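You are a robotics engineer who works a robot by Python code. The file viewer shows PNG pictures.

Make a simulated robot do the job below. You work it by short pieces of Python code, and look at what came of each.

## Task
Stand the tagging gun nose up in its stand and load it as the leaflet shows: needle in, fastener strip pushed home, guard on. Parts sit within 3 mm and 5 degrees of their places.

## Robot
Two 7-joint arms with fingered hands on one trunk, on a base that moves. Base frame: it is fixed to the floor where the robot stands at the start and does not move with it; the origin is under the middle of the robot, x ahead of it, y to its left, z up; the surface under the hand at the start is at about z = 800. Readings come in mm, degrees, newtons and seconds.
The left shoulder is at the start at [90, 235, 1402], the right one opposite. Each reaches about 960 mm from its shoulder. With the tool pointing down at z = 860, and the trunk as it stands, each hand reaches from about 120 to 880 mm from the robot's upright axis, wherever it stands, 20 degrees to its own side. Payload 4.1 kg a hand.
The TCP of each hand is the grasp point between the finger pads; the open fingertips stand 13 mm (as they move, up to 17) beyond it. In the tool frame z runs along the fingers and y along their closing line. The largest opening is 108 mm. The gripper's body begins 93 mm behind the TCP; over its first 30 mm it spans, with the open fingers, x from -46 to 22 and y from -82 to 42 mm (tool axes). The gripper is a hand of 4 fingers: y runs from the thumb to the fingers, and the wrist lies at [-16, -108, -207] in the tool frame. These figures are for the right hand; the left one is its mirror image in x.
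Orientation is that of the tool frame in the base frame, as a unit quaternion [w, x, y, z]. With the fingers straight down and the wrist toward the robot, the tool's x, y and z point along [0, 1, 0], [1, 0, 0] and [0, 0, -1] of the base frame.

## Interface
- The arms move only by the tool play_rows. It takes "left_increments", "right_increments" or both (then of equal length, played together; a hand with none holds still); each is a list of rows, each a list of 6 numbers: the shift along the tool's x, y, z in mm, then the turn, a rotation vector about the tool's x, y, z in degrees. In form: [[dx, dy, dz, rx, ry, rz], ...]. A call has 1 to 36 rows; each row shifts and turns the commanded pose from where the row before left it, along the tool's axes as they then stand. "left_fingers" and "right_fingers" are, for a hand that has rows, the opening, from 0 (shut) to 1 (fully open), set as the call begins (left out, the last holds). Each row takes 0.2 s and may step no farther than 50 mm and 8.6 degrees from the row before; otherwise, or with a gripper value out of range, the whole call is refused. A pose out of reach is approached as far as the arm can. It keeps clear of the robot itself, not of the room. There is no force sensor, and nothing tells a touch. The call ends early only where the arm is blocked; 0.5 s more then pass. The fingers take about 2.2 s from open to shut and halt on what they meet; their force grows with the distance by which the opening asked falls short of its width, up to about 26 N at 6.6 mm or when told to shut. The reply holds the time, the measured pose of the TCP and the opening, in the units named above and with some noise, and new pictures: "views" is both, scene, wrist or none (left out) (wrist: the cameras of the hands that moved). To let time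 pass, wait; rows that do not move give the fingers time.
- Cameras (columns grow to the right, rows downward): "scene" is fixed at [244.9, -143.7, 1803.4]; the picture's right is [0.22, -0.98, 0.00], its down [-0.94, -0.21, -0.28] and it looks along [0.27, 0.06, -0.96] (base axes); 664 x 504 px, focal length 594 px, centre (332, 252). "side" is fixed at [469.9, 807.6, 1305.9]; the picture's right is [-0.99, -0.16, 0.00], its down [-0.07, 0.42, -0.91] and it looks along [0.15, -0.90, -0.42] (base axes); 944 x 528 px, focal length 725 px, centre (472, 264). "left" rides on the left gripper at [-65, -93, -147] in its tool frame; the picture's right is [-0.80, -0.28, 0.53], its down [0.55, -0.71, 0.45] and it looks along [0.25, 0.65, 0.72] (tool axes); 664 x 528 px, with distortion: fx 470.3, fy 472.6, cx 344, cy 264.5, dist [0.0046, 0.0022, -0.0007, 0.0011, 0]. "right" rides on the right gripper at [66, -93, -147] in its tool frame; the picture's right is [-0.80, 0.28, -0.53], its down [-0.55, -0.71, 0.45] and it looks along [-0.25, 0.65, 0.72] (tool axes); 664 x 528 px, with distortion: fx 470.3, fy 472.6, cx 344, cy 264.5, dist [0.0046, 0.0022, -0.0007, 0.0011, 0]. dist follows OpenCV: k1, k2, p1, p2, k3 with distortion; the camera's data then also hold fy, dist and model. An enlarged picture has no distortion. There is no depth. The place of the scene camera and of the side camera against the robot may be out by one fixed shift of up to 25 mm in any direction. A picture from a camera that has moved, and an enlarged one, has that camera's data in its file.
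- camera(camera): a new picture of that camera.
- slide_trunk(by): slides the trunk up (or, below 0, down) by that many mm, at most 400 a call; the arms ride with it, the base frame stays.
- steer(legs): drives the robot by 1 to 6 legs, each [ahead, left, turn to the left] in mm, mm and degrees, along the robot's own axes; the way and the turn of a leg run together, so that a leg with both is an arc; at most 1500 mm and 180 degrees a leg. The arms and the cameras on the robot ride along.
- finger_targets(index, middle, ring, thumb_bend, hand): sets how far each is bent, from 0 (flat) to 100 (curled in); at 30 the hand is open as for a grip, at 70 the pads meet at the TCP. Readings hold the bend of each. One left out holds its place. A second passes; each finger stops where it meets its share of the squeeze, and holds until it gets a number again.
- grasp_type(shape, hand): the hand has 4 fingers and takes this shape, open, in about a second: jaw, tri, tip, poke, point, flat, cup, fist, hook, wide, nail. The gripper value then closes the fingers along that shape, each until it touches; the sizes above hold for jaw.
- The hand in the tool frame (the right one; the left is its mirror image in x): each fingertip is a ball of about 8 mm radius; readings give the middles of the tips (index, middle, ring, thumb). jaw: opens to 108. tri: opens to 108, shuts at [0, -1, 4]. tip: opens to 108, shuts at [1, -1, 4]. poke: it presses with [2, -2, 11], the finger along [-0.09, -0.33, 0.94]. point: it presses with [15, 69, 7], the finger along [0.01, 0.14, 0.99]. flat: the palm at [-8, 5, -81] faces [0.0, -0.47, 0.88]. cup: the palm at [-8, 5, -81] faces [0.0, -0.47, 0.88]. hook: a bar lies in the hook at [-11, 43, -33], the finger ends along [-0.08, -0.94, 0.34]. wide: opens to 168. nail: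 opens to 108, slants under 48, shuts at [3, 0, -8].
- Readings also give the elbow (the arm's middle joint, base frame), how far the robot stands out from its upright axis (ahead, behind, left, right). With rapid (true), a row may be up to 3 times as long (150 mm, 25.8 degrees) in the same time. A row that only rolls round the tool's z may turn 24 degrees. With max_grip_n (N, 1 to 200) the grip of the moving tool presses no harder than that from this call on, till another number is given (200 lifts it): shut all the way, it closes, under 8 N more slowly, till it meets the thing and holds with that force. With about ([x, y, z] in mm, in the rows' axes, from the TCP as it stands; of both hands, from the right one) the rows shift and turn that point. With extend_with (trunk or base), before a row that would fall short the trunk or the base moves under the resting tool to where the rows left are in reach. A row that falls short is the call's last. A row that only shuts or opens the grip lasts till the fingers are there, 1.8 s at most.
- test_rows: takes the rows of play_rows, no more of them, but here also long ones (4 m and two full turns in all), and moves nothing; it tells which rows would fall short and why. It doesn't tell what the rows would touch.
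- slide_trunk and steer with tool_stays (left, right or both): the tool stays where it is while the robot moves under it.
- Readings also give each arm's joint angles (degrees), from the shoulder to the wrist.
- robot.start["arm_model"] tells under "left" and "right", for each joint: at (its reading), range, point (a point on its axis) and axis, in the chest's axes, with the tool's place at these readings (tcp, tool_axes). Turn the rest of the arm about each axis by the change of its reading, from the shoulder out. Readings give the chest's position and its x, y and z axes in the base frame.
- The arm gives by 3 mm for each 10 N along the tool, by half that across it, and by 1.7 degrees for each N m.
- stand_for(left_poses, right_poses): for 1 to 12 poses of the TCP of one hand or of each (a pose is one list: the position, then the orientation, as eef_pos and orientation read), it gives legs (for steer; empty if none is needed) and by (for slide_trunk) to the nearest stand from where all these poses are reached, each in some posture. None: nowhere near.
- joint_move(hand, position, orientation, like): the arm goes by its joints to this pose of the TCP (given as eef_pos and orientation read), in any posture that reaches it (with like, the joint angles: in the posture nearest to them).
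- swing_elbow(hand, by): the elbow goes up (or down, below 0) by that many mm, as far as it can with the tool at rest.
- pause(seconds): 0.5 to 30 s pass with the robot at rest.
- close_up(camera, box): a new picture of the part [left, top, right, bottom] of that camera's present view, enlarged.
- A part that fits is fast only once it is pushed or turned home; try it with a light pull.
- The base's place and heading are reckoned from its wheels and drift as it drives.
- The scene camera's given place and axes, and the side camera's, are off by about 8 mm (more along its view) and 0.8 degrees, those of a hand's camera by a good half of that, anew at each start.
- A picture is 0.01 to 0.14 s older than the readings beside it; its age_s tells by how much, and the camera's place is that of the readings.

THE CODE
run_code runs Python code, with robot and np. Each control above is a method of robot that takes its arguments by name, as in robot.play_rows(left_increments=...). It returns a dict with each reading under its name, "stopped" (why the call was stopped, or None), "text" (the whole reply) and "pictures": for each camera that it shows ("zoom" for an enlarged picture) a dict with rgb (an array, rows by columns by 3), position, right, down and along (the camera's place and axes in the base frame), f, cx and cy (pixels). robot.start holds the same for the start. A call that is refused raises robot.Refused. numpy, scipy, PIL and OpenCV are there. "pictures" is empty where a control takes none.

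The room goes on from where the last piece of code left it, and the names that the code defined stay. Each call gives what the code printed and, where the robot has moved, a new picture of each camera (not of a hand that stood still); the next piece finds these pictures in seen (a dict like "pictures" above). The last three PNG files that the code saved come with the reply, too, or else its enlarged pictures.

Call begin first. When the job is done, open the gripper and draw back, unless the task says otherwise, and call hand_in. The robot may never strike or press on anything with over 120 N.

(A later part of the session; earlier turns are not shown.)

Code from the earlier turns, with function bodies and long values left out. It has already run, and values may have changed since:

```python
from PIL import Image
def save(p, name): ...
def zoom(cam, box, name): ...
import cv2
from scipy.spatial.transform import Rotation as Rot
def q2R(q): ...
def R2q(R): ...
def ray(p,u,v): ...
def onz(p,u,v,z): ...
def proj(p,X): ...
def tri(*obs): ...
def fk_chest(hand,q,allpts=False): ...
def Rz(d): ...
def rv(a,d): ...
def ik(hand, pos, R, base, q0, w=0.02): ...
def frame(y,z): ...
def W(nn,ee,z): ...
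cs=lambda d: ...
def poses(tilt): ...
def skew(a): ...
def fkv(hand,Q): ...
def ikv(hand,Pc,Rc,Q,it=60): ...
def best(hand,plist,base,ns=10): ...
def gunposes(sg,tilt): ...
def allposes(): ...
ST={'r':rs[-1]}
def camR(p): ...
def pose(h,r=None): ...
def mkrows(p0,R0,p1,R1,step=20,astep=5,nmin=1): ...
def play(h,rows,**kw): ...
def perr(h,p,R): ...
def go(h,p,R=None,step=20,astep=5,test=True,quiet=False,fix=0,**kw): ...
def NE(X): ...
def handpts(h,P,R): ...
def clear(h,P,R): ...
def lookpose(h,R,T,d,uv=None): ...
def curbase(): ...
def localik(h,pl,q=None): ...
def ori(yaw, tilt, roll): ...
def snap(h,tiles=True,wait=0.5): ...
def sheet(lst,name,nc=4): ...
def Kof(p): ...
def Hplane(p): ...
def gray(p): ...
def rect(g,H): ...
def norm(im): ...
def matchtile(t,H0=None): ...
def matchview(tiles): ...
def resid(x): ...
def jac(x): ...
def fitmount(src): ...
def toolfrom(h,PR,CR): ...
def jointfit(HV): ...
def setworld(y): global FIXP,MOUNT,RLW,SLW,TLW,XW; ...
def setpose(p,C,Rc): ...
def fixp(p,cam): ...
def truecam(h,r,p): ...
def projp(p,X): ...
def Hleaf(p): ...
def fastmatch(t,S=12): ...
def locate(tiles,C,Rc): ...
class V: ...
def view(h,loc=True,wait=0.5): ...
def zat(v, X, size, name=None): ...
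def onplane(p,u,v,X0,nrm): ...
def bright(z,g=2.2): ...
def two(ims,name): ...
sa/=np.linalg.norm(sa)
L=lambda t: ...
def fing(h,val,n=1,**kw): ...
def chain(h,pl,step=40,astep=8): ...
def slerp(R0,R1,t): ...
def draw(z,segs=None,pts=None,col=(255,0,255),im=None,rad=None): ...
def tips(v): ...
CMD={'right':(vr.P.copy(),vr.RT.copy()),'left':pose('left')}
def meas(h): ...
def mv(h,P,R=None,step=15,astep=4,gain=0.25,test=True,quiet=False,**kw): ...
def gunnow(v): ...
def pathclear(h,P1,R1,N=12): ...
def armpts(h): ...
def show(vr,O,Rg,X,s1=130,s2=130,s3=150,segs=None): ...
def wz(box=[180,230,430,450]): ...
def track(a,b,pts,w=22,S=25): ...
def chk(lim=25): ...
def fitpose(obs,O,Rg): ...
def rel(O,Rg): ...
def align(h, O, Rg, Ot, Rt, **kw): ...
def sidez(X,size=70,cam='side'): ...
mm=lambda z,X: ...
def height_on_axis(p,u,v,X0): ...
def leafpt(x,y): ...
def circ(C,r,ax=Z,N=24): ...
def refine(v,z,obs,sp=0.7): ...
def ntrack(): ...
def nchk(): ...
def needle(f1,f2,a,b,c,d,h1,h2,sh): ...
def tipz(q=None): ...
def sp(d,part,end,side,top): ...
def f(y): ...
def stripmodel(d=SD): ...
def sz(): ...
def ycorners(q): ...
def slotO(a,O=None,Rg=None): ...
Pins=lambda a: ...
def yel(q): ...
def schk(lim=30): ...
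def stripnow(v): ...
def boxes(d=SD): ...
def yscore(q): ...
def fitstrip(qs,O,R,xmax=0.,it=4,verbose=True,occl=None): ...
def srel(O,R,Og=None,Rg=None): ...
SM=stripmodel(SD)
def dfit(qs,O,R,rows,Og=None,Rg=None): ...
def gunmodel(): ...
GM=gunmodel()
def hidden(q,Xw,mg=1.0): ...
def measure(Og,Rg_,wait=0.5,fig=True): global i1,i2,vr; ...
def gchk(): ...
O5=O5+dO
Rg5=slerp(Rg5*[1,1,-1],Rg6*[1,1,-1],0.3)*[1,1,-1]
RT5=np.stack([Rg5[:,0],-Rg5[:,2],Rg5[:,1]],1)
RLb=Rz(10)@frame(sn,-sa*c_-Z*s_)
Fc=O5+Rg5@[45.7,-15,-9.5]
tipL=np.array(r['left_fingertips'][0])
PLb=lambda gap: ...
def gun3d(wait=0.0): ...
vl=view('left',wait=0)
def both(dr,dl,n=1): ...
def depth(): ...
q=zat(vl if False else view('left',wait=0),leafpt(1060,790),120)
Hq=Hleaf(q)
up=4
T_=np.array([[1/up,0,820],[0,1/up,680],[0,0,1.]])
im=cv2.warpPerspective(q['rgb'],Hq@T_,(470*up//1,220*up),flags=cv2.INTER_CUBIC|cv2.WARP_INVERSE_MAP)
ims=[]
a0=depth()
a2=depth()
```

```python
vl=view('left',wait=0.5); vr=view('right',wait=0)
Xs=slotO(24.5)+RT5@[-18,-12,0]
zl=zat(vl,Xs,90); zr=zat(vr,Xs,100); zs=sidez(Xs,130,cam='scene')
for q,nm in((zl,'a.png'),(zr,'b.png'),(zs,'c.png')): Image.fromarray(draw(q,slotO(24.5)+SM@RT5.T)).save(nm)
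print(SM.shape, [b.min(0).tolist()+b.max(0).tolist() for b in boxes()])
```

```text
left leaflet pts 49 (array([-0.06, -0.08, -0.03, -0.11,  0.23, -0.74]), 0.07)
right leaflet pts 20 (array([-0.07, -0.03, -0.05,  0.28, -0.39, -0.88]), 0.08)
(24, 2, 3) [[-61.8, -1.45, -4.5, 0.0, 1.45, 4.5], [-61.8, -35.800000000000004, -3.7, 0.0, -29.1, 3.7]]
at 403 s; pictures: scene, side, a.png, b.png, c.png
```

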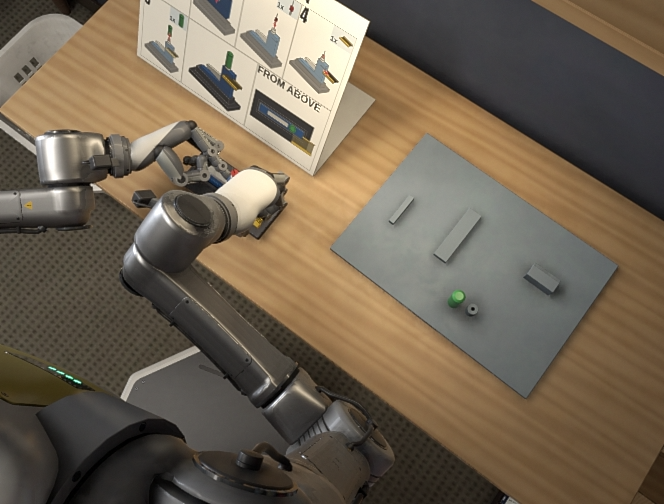

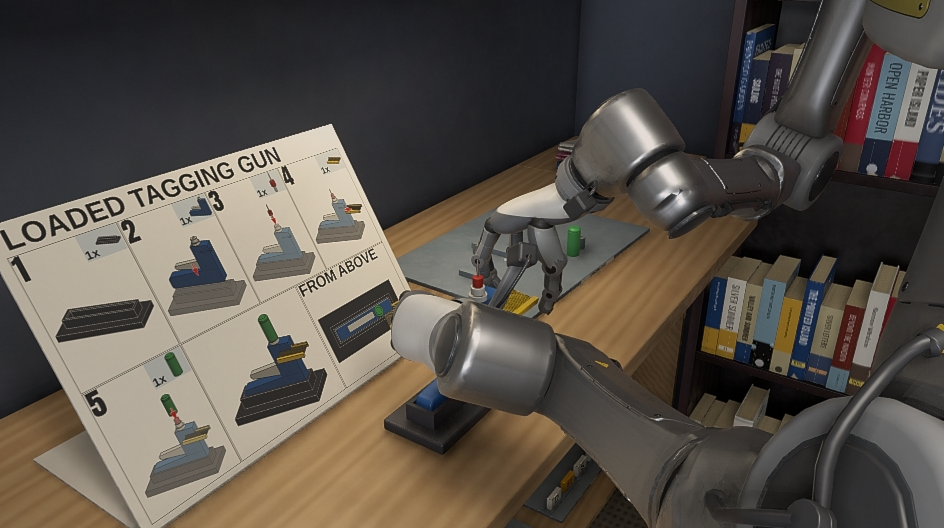

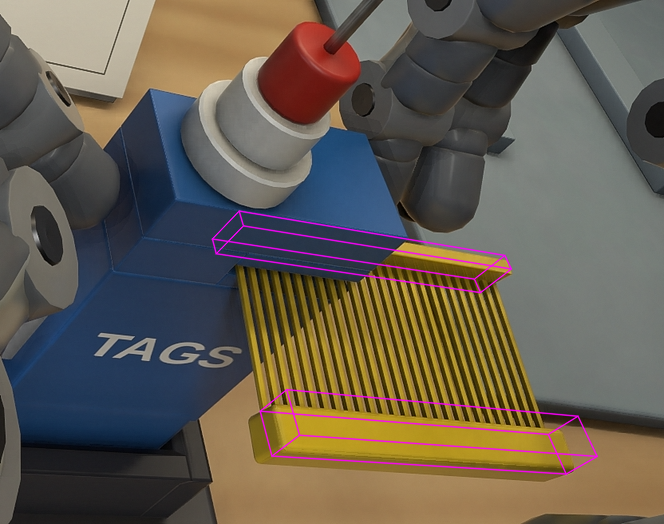

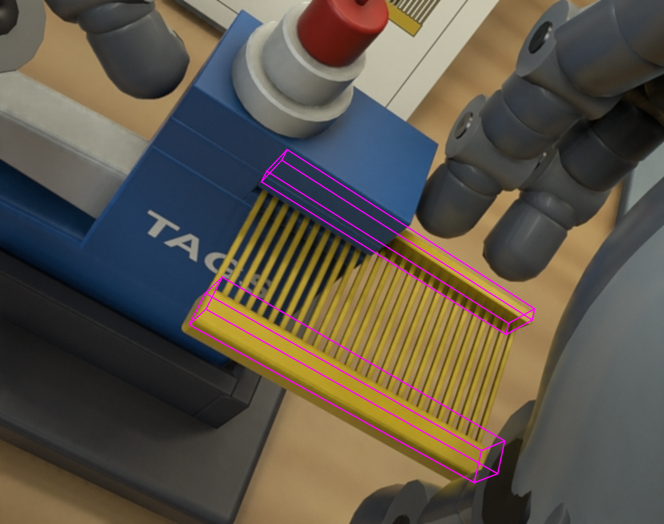

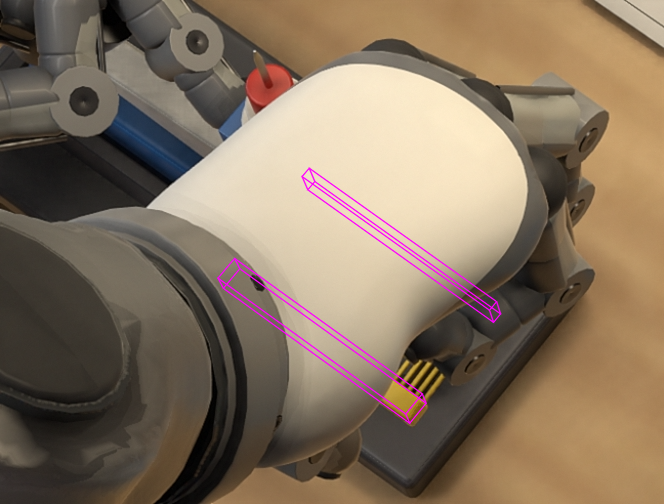

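```python
qs=[zl,zr]
R0=Rot.from_rotvec(np.radians(8)*RT5[:,0]).as_matrix()@RT5
print(RT5)
for sg in (1,):
    O,R,rows=fitstrip(qs,slotO(24.5),R0,it=5,occl=lambda qi,bi,X:hidden(qs[qi],slotO(24.5)+RT5@X))
    srel(O,R)
dfit(qs,O,R,rows)
```

```text
[[ 0.41  0.91 -0.01]
 [ 0.91 -0.41  0.  ]
 [ 0.    0.    1.  ]]
  strip fit n [17, 34] med 0.069
  nose along/out/up [24.19  0.71 -2.16]  rot about e,n,z [ 0.64 -1.85 -1.25]
at 403 s; pictures: a.png, b.png
```

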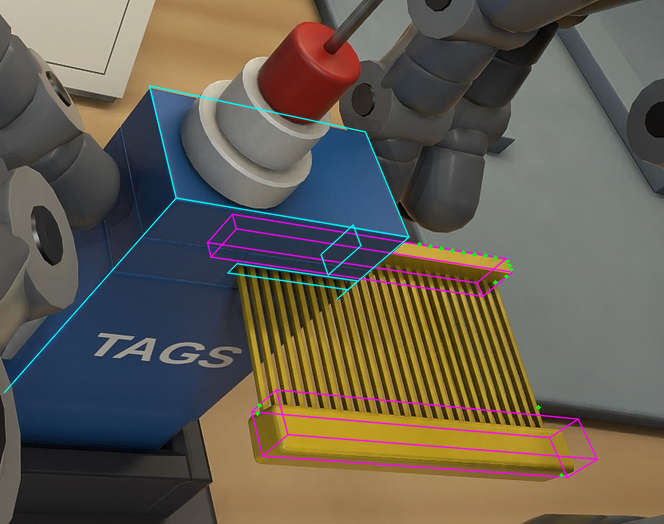

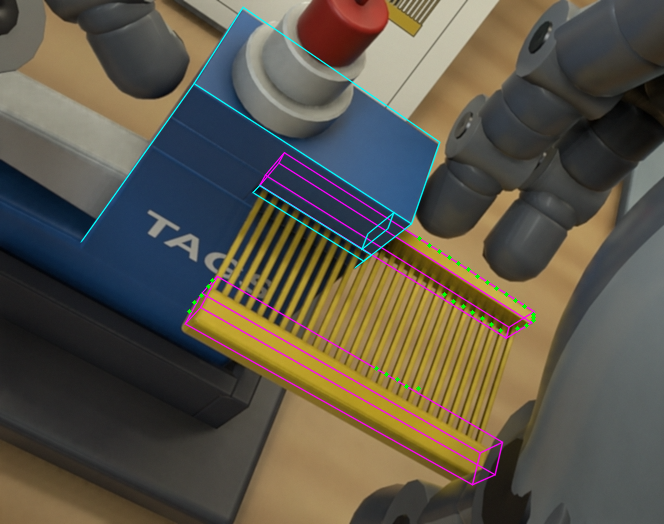

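```python
res=[]
for roll in(-3,-6,-9,-12):
  for pit in (0,3):
    R0=Rot.from_rotvec(np.radians(roll)*RT5[:,0]+np.radians(pit)*RT5[:,1]).as_matrix()@RT5
    O,R,rows=fitstrip(qs,slotO(24.5),R0,it=6,occl=lambda qi,bi,X:hidden(qs[qi],slotO(24.5)+RT5@X))
    print(roll,pit);srel(O,R);res.append((len(rows),O,R,rows))
_,O,R,rows=max(res,key=lambda x:x[0])
dfit(qs,O,R,rows)
```

```text
strip fit n [49, 60] med 0.06
-3 0
  nose along/out/up [24.54 -0.28  0.69]  rot about e,n,z [-8.27  0.75 -0.05]
  strip fit n [49, 60] med 0.061
-3 3
  nose along/out/up [24.55 -0.3   0.73]  rot about e,n,z [-8.25  0.8  -0.03]
  strip fit n [49, 60] med 0.06
-6 0
  nose along/out/up [24.54 -0.28  0.69]  rot about e,n,z [-8.27  0.75 -0.05]
  strip fit n [46, 66] med 0.026
-6 3
  nose along/out/up [24.31  0.47 -1.04]  rot about e,n,z [-8.29 -0.97 -0.59]
  strip fit n [49, 60] med 0.055
-9 0
  nose along/out/up [24.53 -0.24  0.62]  rot about e,n,z [-8.23  0.69 -0.08]
  strip fit n [49, 60] med 0.052
-9 3
  nose along/out/up [24.53 -0.23  0.61]  rot about e,n,z [-8.22  0.69 -0.09]
  strip fit n [50, 60] med 0.041
-12 0
  nose along/out/up [24.36  0.39 -0.81]  rot about e,n,z [-8.28 -0.74 -0.55]
  strip fit n [49, 60] med 0.062
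-12 3
  nose along/out/up [24.54 -0.28  0.7 ]  rot about e,n,z [-8.27  0.77 -0.04]
at 403 s; pictures: a.png, b.png
```

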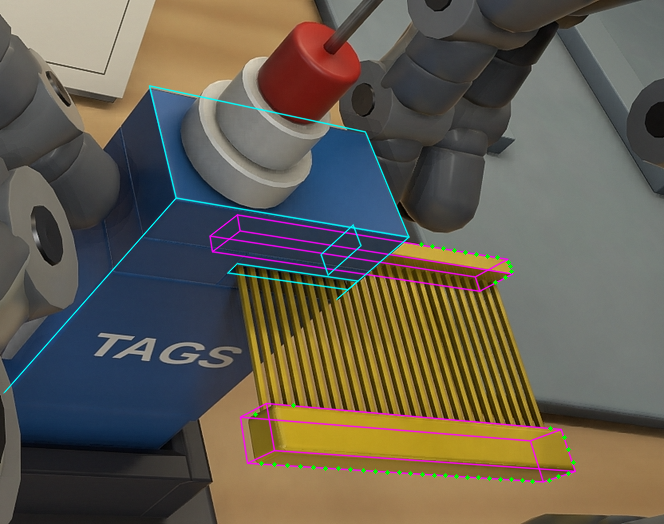

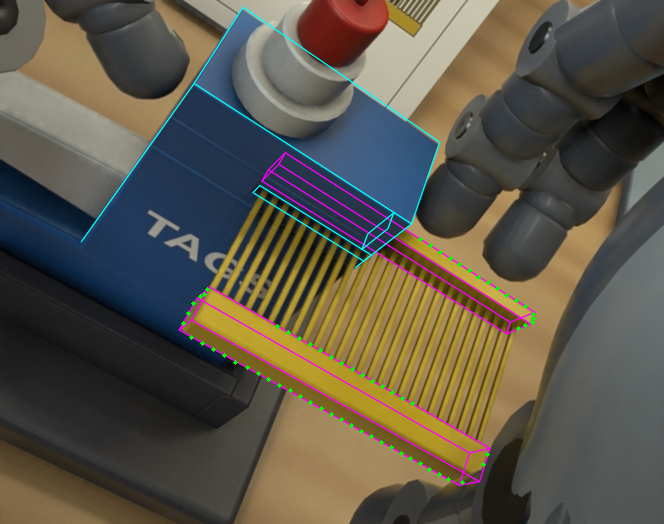

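```python
Os,Rs=O,R
a=robot.close_up(camera='side',box=[215,300,345,430])['pictures']['zoom'];save(a,'a.png')
b=robot.close_up(camera='side',box=[290,150,400,260])['pictures']['zoom'];save(b,'b.png')
c=zat(vl,O5+Rg5@[14,-16,0],38,'c.png')
```

```text
at 403 s; pictures: a.png, b.png, c.png
```

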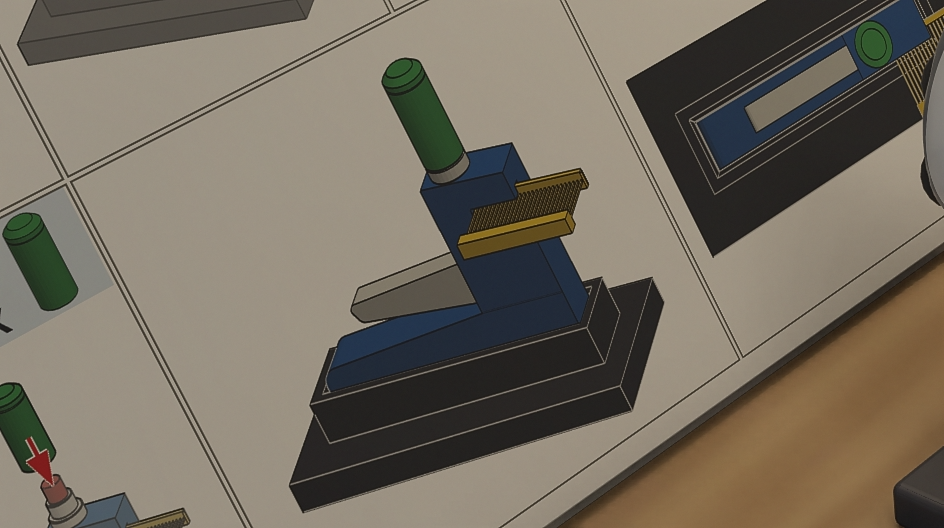

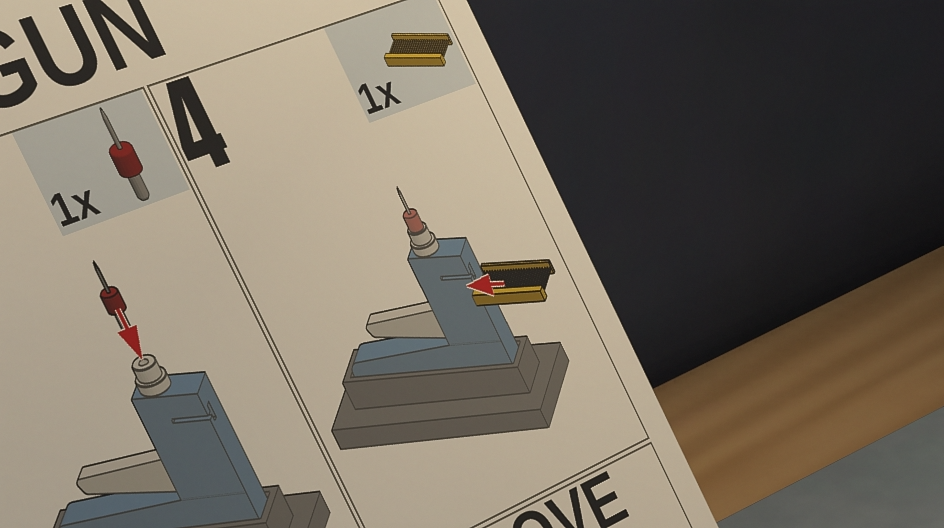

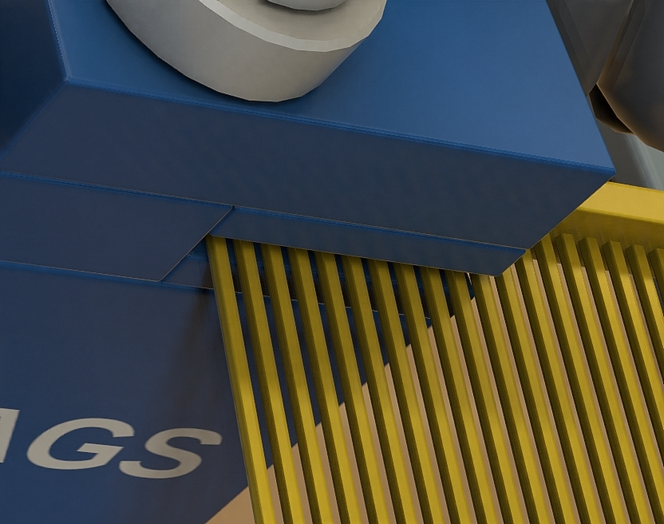

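```python
print(np.round(GM,2).reshape(-1,6))
c1=zat(vl,O5+Rg5@[22,-16,3],24); c2=zat(vr,O5+Rg5@[22,-16,3],24)
print(mm(c1,O5),mm(c2,O5))
def enh(q,g=0.6): return (255*(q['rgb']/255.)**g).astype(np.uint8)
Image.fromarray(enh(c1)).resize((1328,1056),Image.BICUBIC).save('a.png');Image.fromarray(enh(c2)).resize((1328,1056),Image.BICUBIC).save('b.png')
c3=zat(vl,Os+Rs@[0,-30,0],24);Image.fromarray(enh(c3,0.9)).save('c.png')
```

```text
[[  0.     0.     0.    45.7    0.     0.  ]
 [ 45.7    0.     0.    45.7    0.   -21.8 ]
 [ 45.7    0.   -21.8    0.     0.   -21.8 ]
 [  0.     0.   -21.8    0.     0.     0.  ]
 [  0.     0.     0.     0.   -21.     0.  ]
 [ 45.7    0.     0.    45.7  -66.     0.  ]
 [  0.   -10.9   -4.85   0.   -10.9   -9.05]
 [  0.   -10.9   -9.05   0.   -21.05  -9.05]
 [  0.   -21.05  -9.05   0.   -21.05  -4.85]
 [  0.   -21.05  -4.85   0.   -10.9   -4.85]
 [  0.   -14.5    0.    25.5  -14.5    0.  ]
 [ 25.5  -14.5    0.    25.5  -17.5    0.  ]
 [ 25.5  -17.5    0.     0.   -17.5    0.  ]
 [  0.   -17.5    0.     0.   -14.5    0.  ]]
0.046783849875303214 0.04476517065912098
at 403 s; pictures: a.png, b.png, c.png
```

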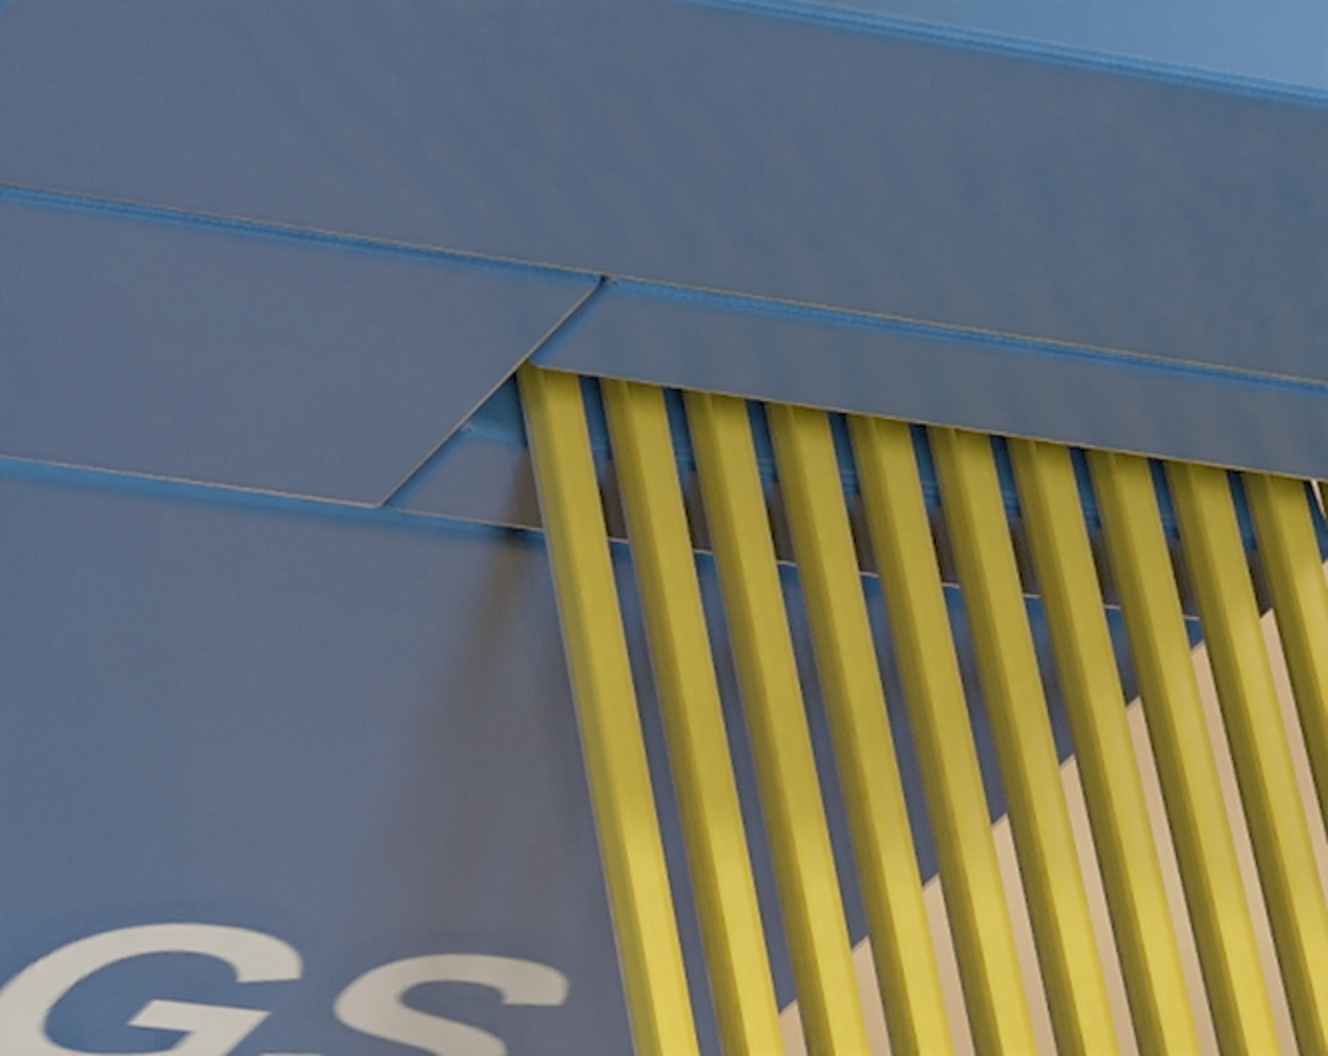

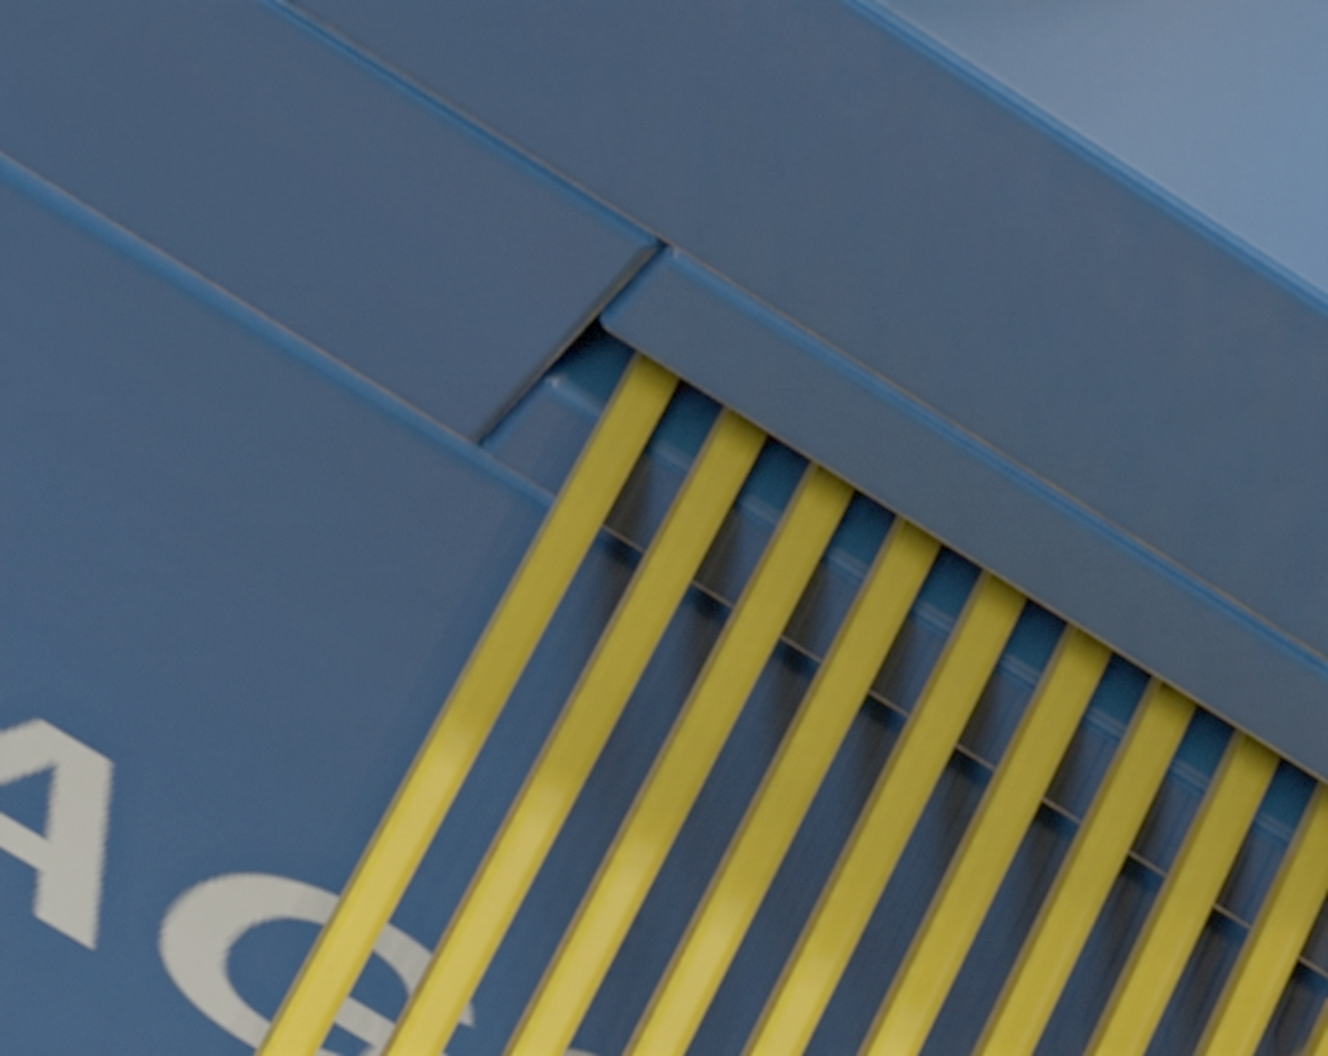

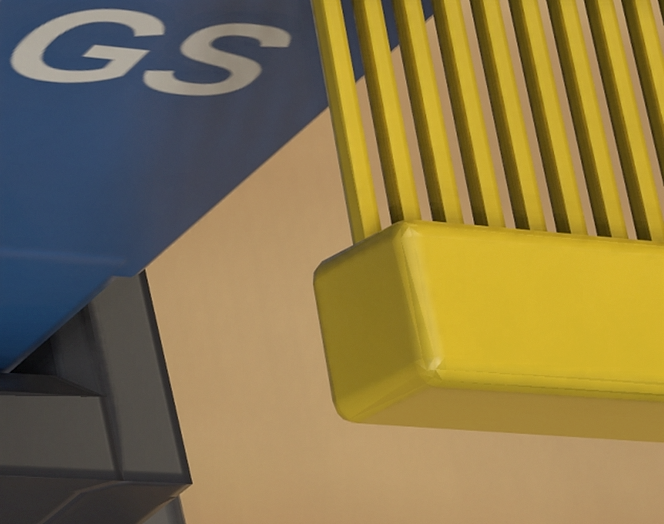

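```python
G=lambda X:np.round((np.array(X)-O5)@Rg5,1)
print('Fc',G(Fc),'RLb in gun frame\n',np.round(Rg5.T@RLb,2),'tipL',tipL)
print('left tips',G(tips(vl)));print('right tips',G(tips(vr)))
print('left cmd',G(CMD['left'][0]),'true',G(vl.P),'PLb0',G(PLb(0)))
print('right cmd',G(CMD['right'][0]),'true',G(vr.P)); print(np.round(Rg5.T@vr.RT,3));print(np.round(Rg5.T@CMD['right'][1],3))
print('tail',G(Os+Rs@[-61.8,0,0]),'nose',G(Os),'thick tail',G(Os+Rs@[-61.8,-32.4,0]))
print(vr.r['text'])
```

```text
Fc [ 45.7 -15.   -9.5] RLb in gun frame
 [[ 0.49  0.17 -0.85]
 [-0.87 -0.   -0.5 ]
 [ 0.09 -0.98 -0.15]] tipL [-1.9  7.1  4.9]
left tips [[ 54.6 -13.9 -11.2]
 [106.    1.1   3. ]
 [122.3  -8.8   8.5]
 [ 92.6  12.8  -1.8]]
right tips [[-13.3 -18.6 -24.4]
 [-33.4 -16.5 -24.4]
 [-47.5  46.5  21.7]
 [-24.8 -17.5  46. ]]
left cmd [ 57.5 -15.   -8.6] true [ 58.5 -14.9 -10.1] PLb0 [ 57.1 -14.2  -1.6]
right cmd [-23.8 -13.3  10.3] true [-22.2 -13.9  10.3]
[[ 1.   -0.04 -0.03]
 [-0.02  0.04 -1.  ]
 [-0.04 -1.   -0.04]]
[[ 1.   -0.04 -0.03]
 [-0.03  0.04 -1.  ]
 [-0.04 -1.   -0.03]]
tail [-37.5 -16.1  -6.7] nose [ 24.3 -17.   -7.4] thick tail [-37.2 -20.7  25.3]
t: 403.4
left_eef_pos: [585.5, 117.9, 902.1]
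left_orientation: [0.308, 0.684, 0.531, -0.395]
left_grip_width: 0.0
left_shape: poke
left_bend: [71.0, 93.0, 95.0, 100.0]
left_fingertips: [[-2.9, 0.4, 3.0], [10.5, -4.8, -50.5], [27.6, -7.3, -60.3], [-6.6, -2.4, -44.2]]
left_joint angles: [10.7, 38.9, -60.2, 102.2, 5.7, -7.9, 95.0]
left_elbow: [326.7, 586.4, 1085.4]
right_eef_pos: [533.1, 52.6, 902.7]
right_orientation: [0.023, 0.85, 0.526, 0.002]
right_grip_width: 53.2
right_shape: tri
right_bend: [50.0, 50.0, 95.0, 50.0]
right_fingertips: [[10.4, 34.2, 5.7], [-9.8, 35.0, 4.1], [-27.1, -8.2, -60.1], [-3.8, -35.6, 2.4]]
right_joint angles: [8.0, 12.3, -61.8, 111.2, -26.9, -98.6, 77.4]
right_elbow: [211.9, -149.5, 1015.9]
trunk travel left (down, up): [-899.0, 41.0]
robot x, y, heading: [111.5, 156.9, -8.1]
stands out: [531.0, 289.0, 537.0, 362.0]
chest position: [113.9, 158.2, 1391.7]
chest axes: [[0.9903, -0.1387, -0.0023], [0.1387, 0.9903, -0.0008], [0.0024, 0.0005, 1.0]]
at 403 s; pictures: none, as the robot has not moved
```

```python
P,R=CMD['right']; ga=Rg5[:,0];gb=Rg5[:,1];gc=Rg5[:,2]
mv('right',P-ga*40,gain=0,step=8)
mv('right',P-ga*40-gc*8+gb*1.5,gain=0,step=8)
fing('right',0.0,max_grip_n=8)
vr=view('right');print(G(tips(vr)))
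vl=view('left',wait=0)
zl=zat(vl,Xs,110); zr=zat(vr,Os+Rs@[-40,-5,0],110)
for q,nm in((zl,'a.png'),(zr,'b.png')): Image.fromarray(draw(q,Os+SM@Rs.T,tips(vr)[[0,1,3]],rad=7.5)).save(nm)
```

```text
right at [515.9  15.6 902.4] err [-0.25  1.09 -0.18] [0.1  0.1  0.06] q [5, 18, -61, 116, -26, -97, 77] w 53.2
right at [522.8  11.8 905. ] err [-0.63  0.59  0.88] [ 0.22 -0.1   0.06] q [6, 18, -60, 116, -26, -97, 76] w 53.2
open 0.0 0.4 [70.0, 71.0, 95.0, 70.0] [[9.9, 4.9, 5.2], [-10.2, 2.8, 4.5], [-27.1, -8.2, -60.1], [1.0, -7.9, 4.1]]
right leaflet pts 17 (array([ 0.03,  0.01,  0.  , -0.02, -0.07, -0.58]), 0.04)
[[-54.2 -16.2  -0.7]
 [-72.8 -14.9   1.3]
 [-88.   55.3  13.5]
 [-60.7 -15.6   8. ]]
left leaflet pts 49 (array([-0.05, -0.08, -0.03, -0.09,  0.23, -0.72]), 0.07)
at 409 s; pictures: scene, right, side, a.png, b.png
```

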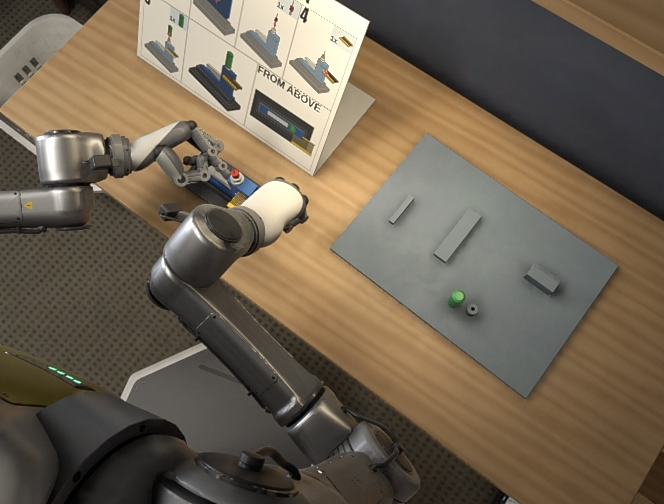

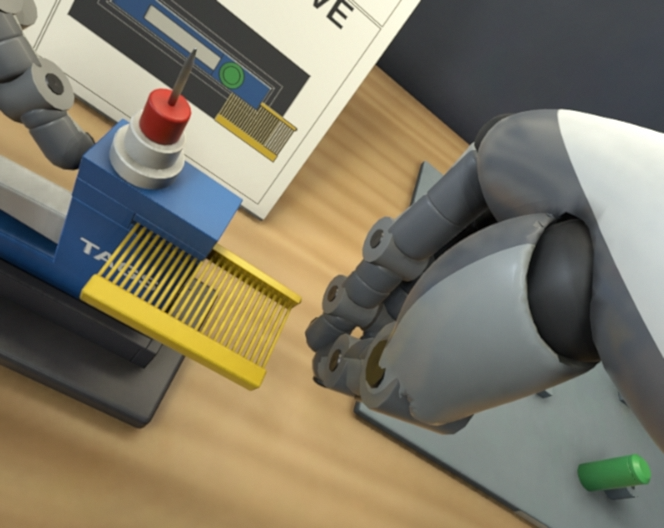

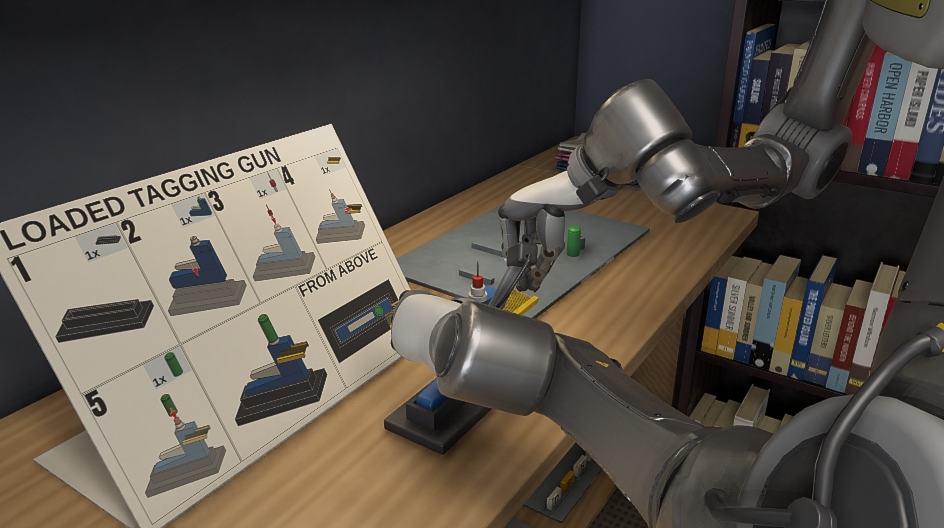

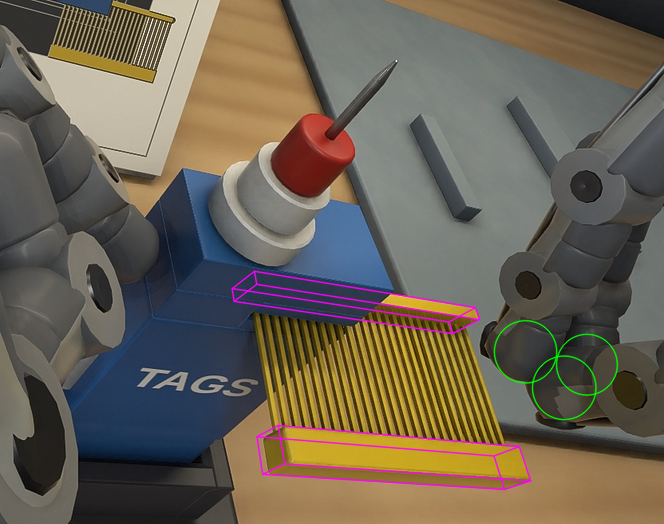

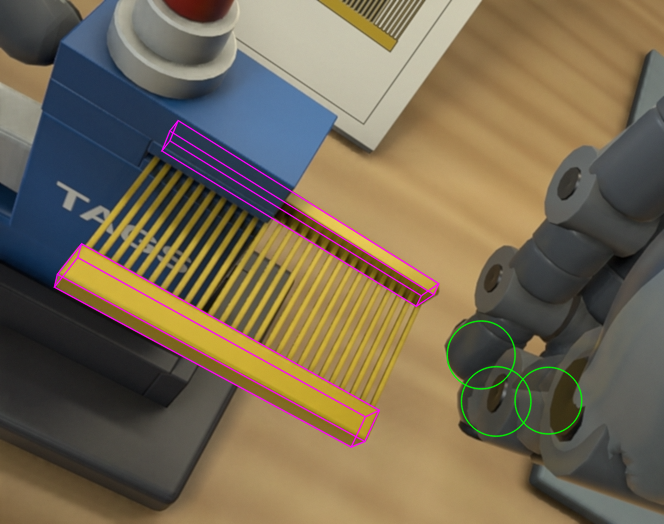

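```python
P,R=CMD['right']
mv('right',P-gc*5.6,gain=0,test=False)
mv('right',P-gc*5.6+ga*7.5,gain=0,test=False)
def avg(n=8):
    A=[];B=[]
    for i in range(n):
        r=robot.pause(seconds=0.5);ST['r']=r;A.append(r['right_eef_pos']);B.append(r['left_eef_pos'])
    er=(np.mean(A,0)-CMD['right'][0])@Rg5;el=(np.mean(B,0)-CMD['left'][0])@Rg5
    print('  err R',np.round(er,2),'L',np.round(el,2),'tips',r['right_fingertips'][0],r['left_fingertips'][0]);return er,el
e0=avg()
vr=view('right',wait=0);vl=view('left',wait=0);print(G(tips(vr)[0]),G(tips(vl)[0]))
k1=zat(vr,O5+Rg5@[22,-16,3],26);k2=zat(vl,Os+Rs@[-20,-14,0],80);k3=zat(vr,Os+Rs@[-62,0,0],40)
save(k1,'a.png');save(k2,'b.png');save(k3,'c.png')
```

```text
right at [528.1   9.7 903.6] err [-0.44  0.79 -0.54] [ 0.22 -0.1   0.06] q [6, 18, -59, 116, -25, -97, 76] w 0.4
right at [531.9  17.1 904. ] err [ 0.28  1.36 -0.16] [ 0.07 -0.06 -0.04] q [7, 17, -60, 115, -25, -97, 76] w 0.4
  err R [ 1.11 -0.26  0.42] L [ 1.37  0.85 -1.71] tips [9.9, 4.1, 5.4] [-2.9, 0.4, 3.0]
right leaflet pts 20 (array([-0.01,  0.03, -0.05, -0.64, -0.68, -0.58]), 0.07)
left leaflet pts 49 (array([-0.05, -0.08, -0.03, -0.09,  0.21, -0.72]), 0.07)
[-45.8 -18.   -6.9] [ 54.4 -13.9 -11.3]
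at 415 s; pictures: scene, right, side, a.png, b.png, c.png
```

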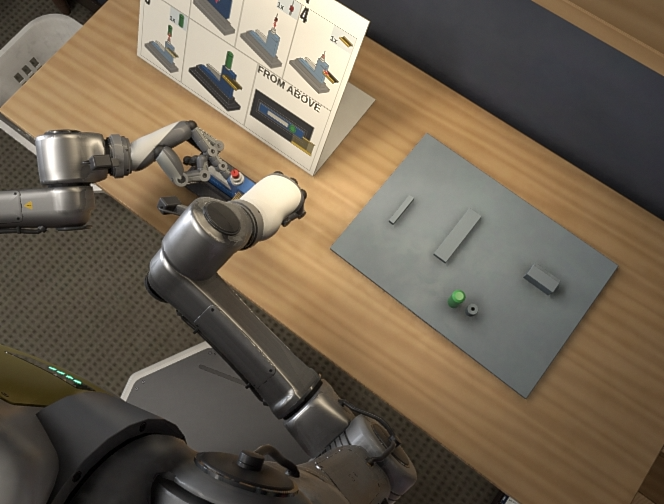

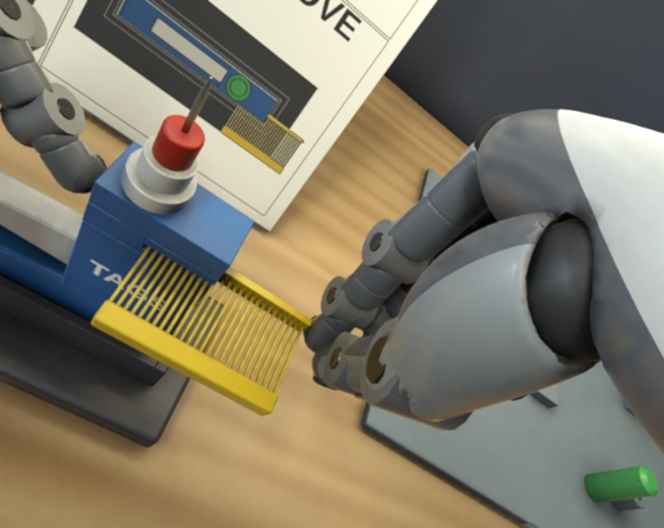

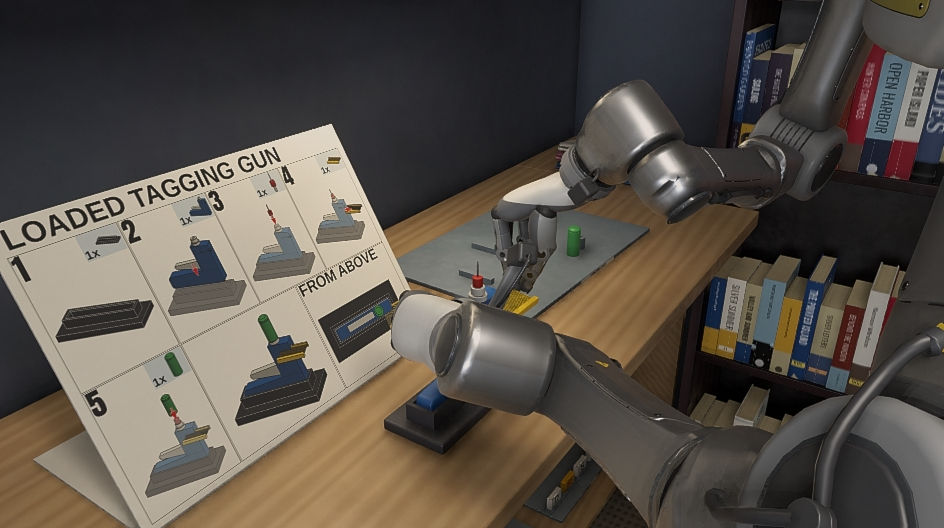

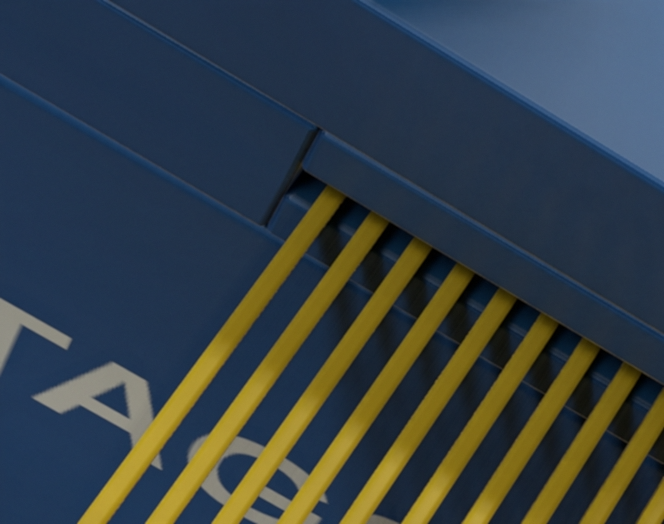

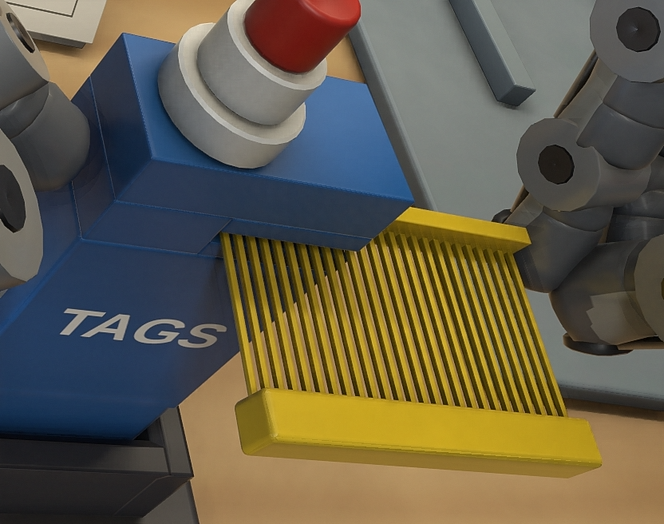

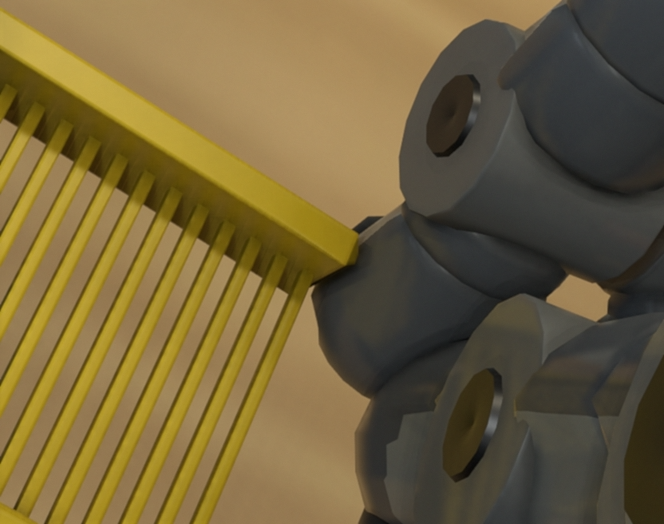

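```python
both(gb*1.5,gb*0,1)
both(ga*0.8,-ga*1.2,1)
PR0=CMD['right'][0].copy();PL0=CMD['left'][0].copy()
e0=avg()
def snap():
    global vr,vl
    vr=view('right',wait=0,loc=False);vl=view('left',wait=0,loc=False)
    return zat(vr,O5+Rg5@[22,-16,3],26),zat(vl,Os+Rs@[-20,-14,0],80)
ims=[snap()]
for k in range(3):
    both(ga*1.2,-ga*1.5,2); e=avg(6); ims.append(snap())
def sh(L,nm,cols=2):
    a=[q['rgb'] for q in L]; h,w=a[0].shape[:2]; a=[cv2.resize(x,(w,h)) for x in a]
    while len(a)%cols: a.append(np.zeros_like(a[0]))
    Image.fromarray(np.vstack([np.hstack(a[i:i+cols]) for i in range(0,len(a),cols)])).save(nm)
sh([i[0] for i in ims],'a.png');sh([i[1] for i in ims],'b.png')
```

```text
err R [ 0.59 -1.46  0.7 ] L [ 0.63  1.38 -0.98] tips [8.8, 4.1, 5.1] [-1.9, 0.6, 2.5]
  err R [ 1.01 -0.63 -0.05] L [ 1.14  0.03 -0.5 ] tips [8.8, 4.2, 4.2] [-1.6, 0.2, 4.1]
  err R [ 0.83 -0.91  0.24] L [ 1.22  0.38 -1.  ] tips [8.6, 2.9, 3.3] [-1.8, 2.1, 4.1]
  err R [ 0.62 -1.28 -0.16] L [ 0.41  0.48 -1.51] tips [8.7, 1.9, 4.1] [-1.2, 1.0, 4.1]
at 436 s; pictures: scene, right, left, side, a.png, b.png
```

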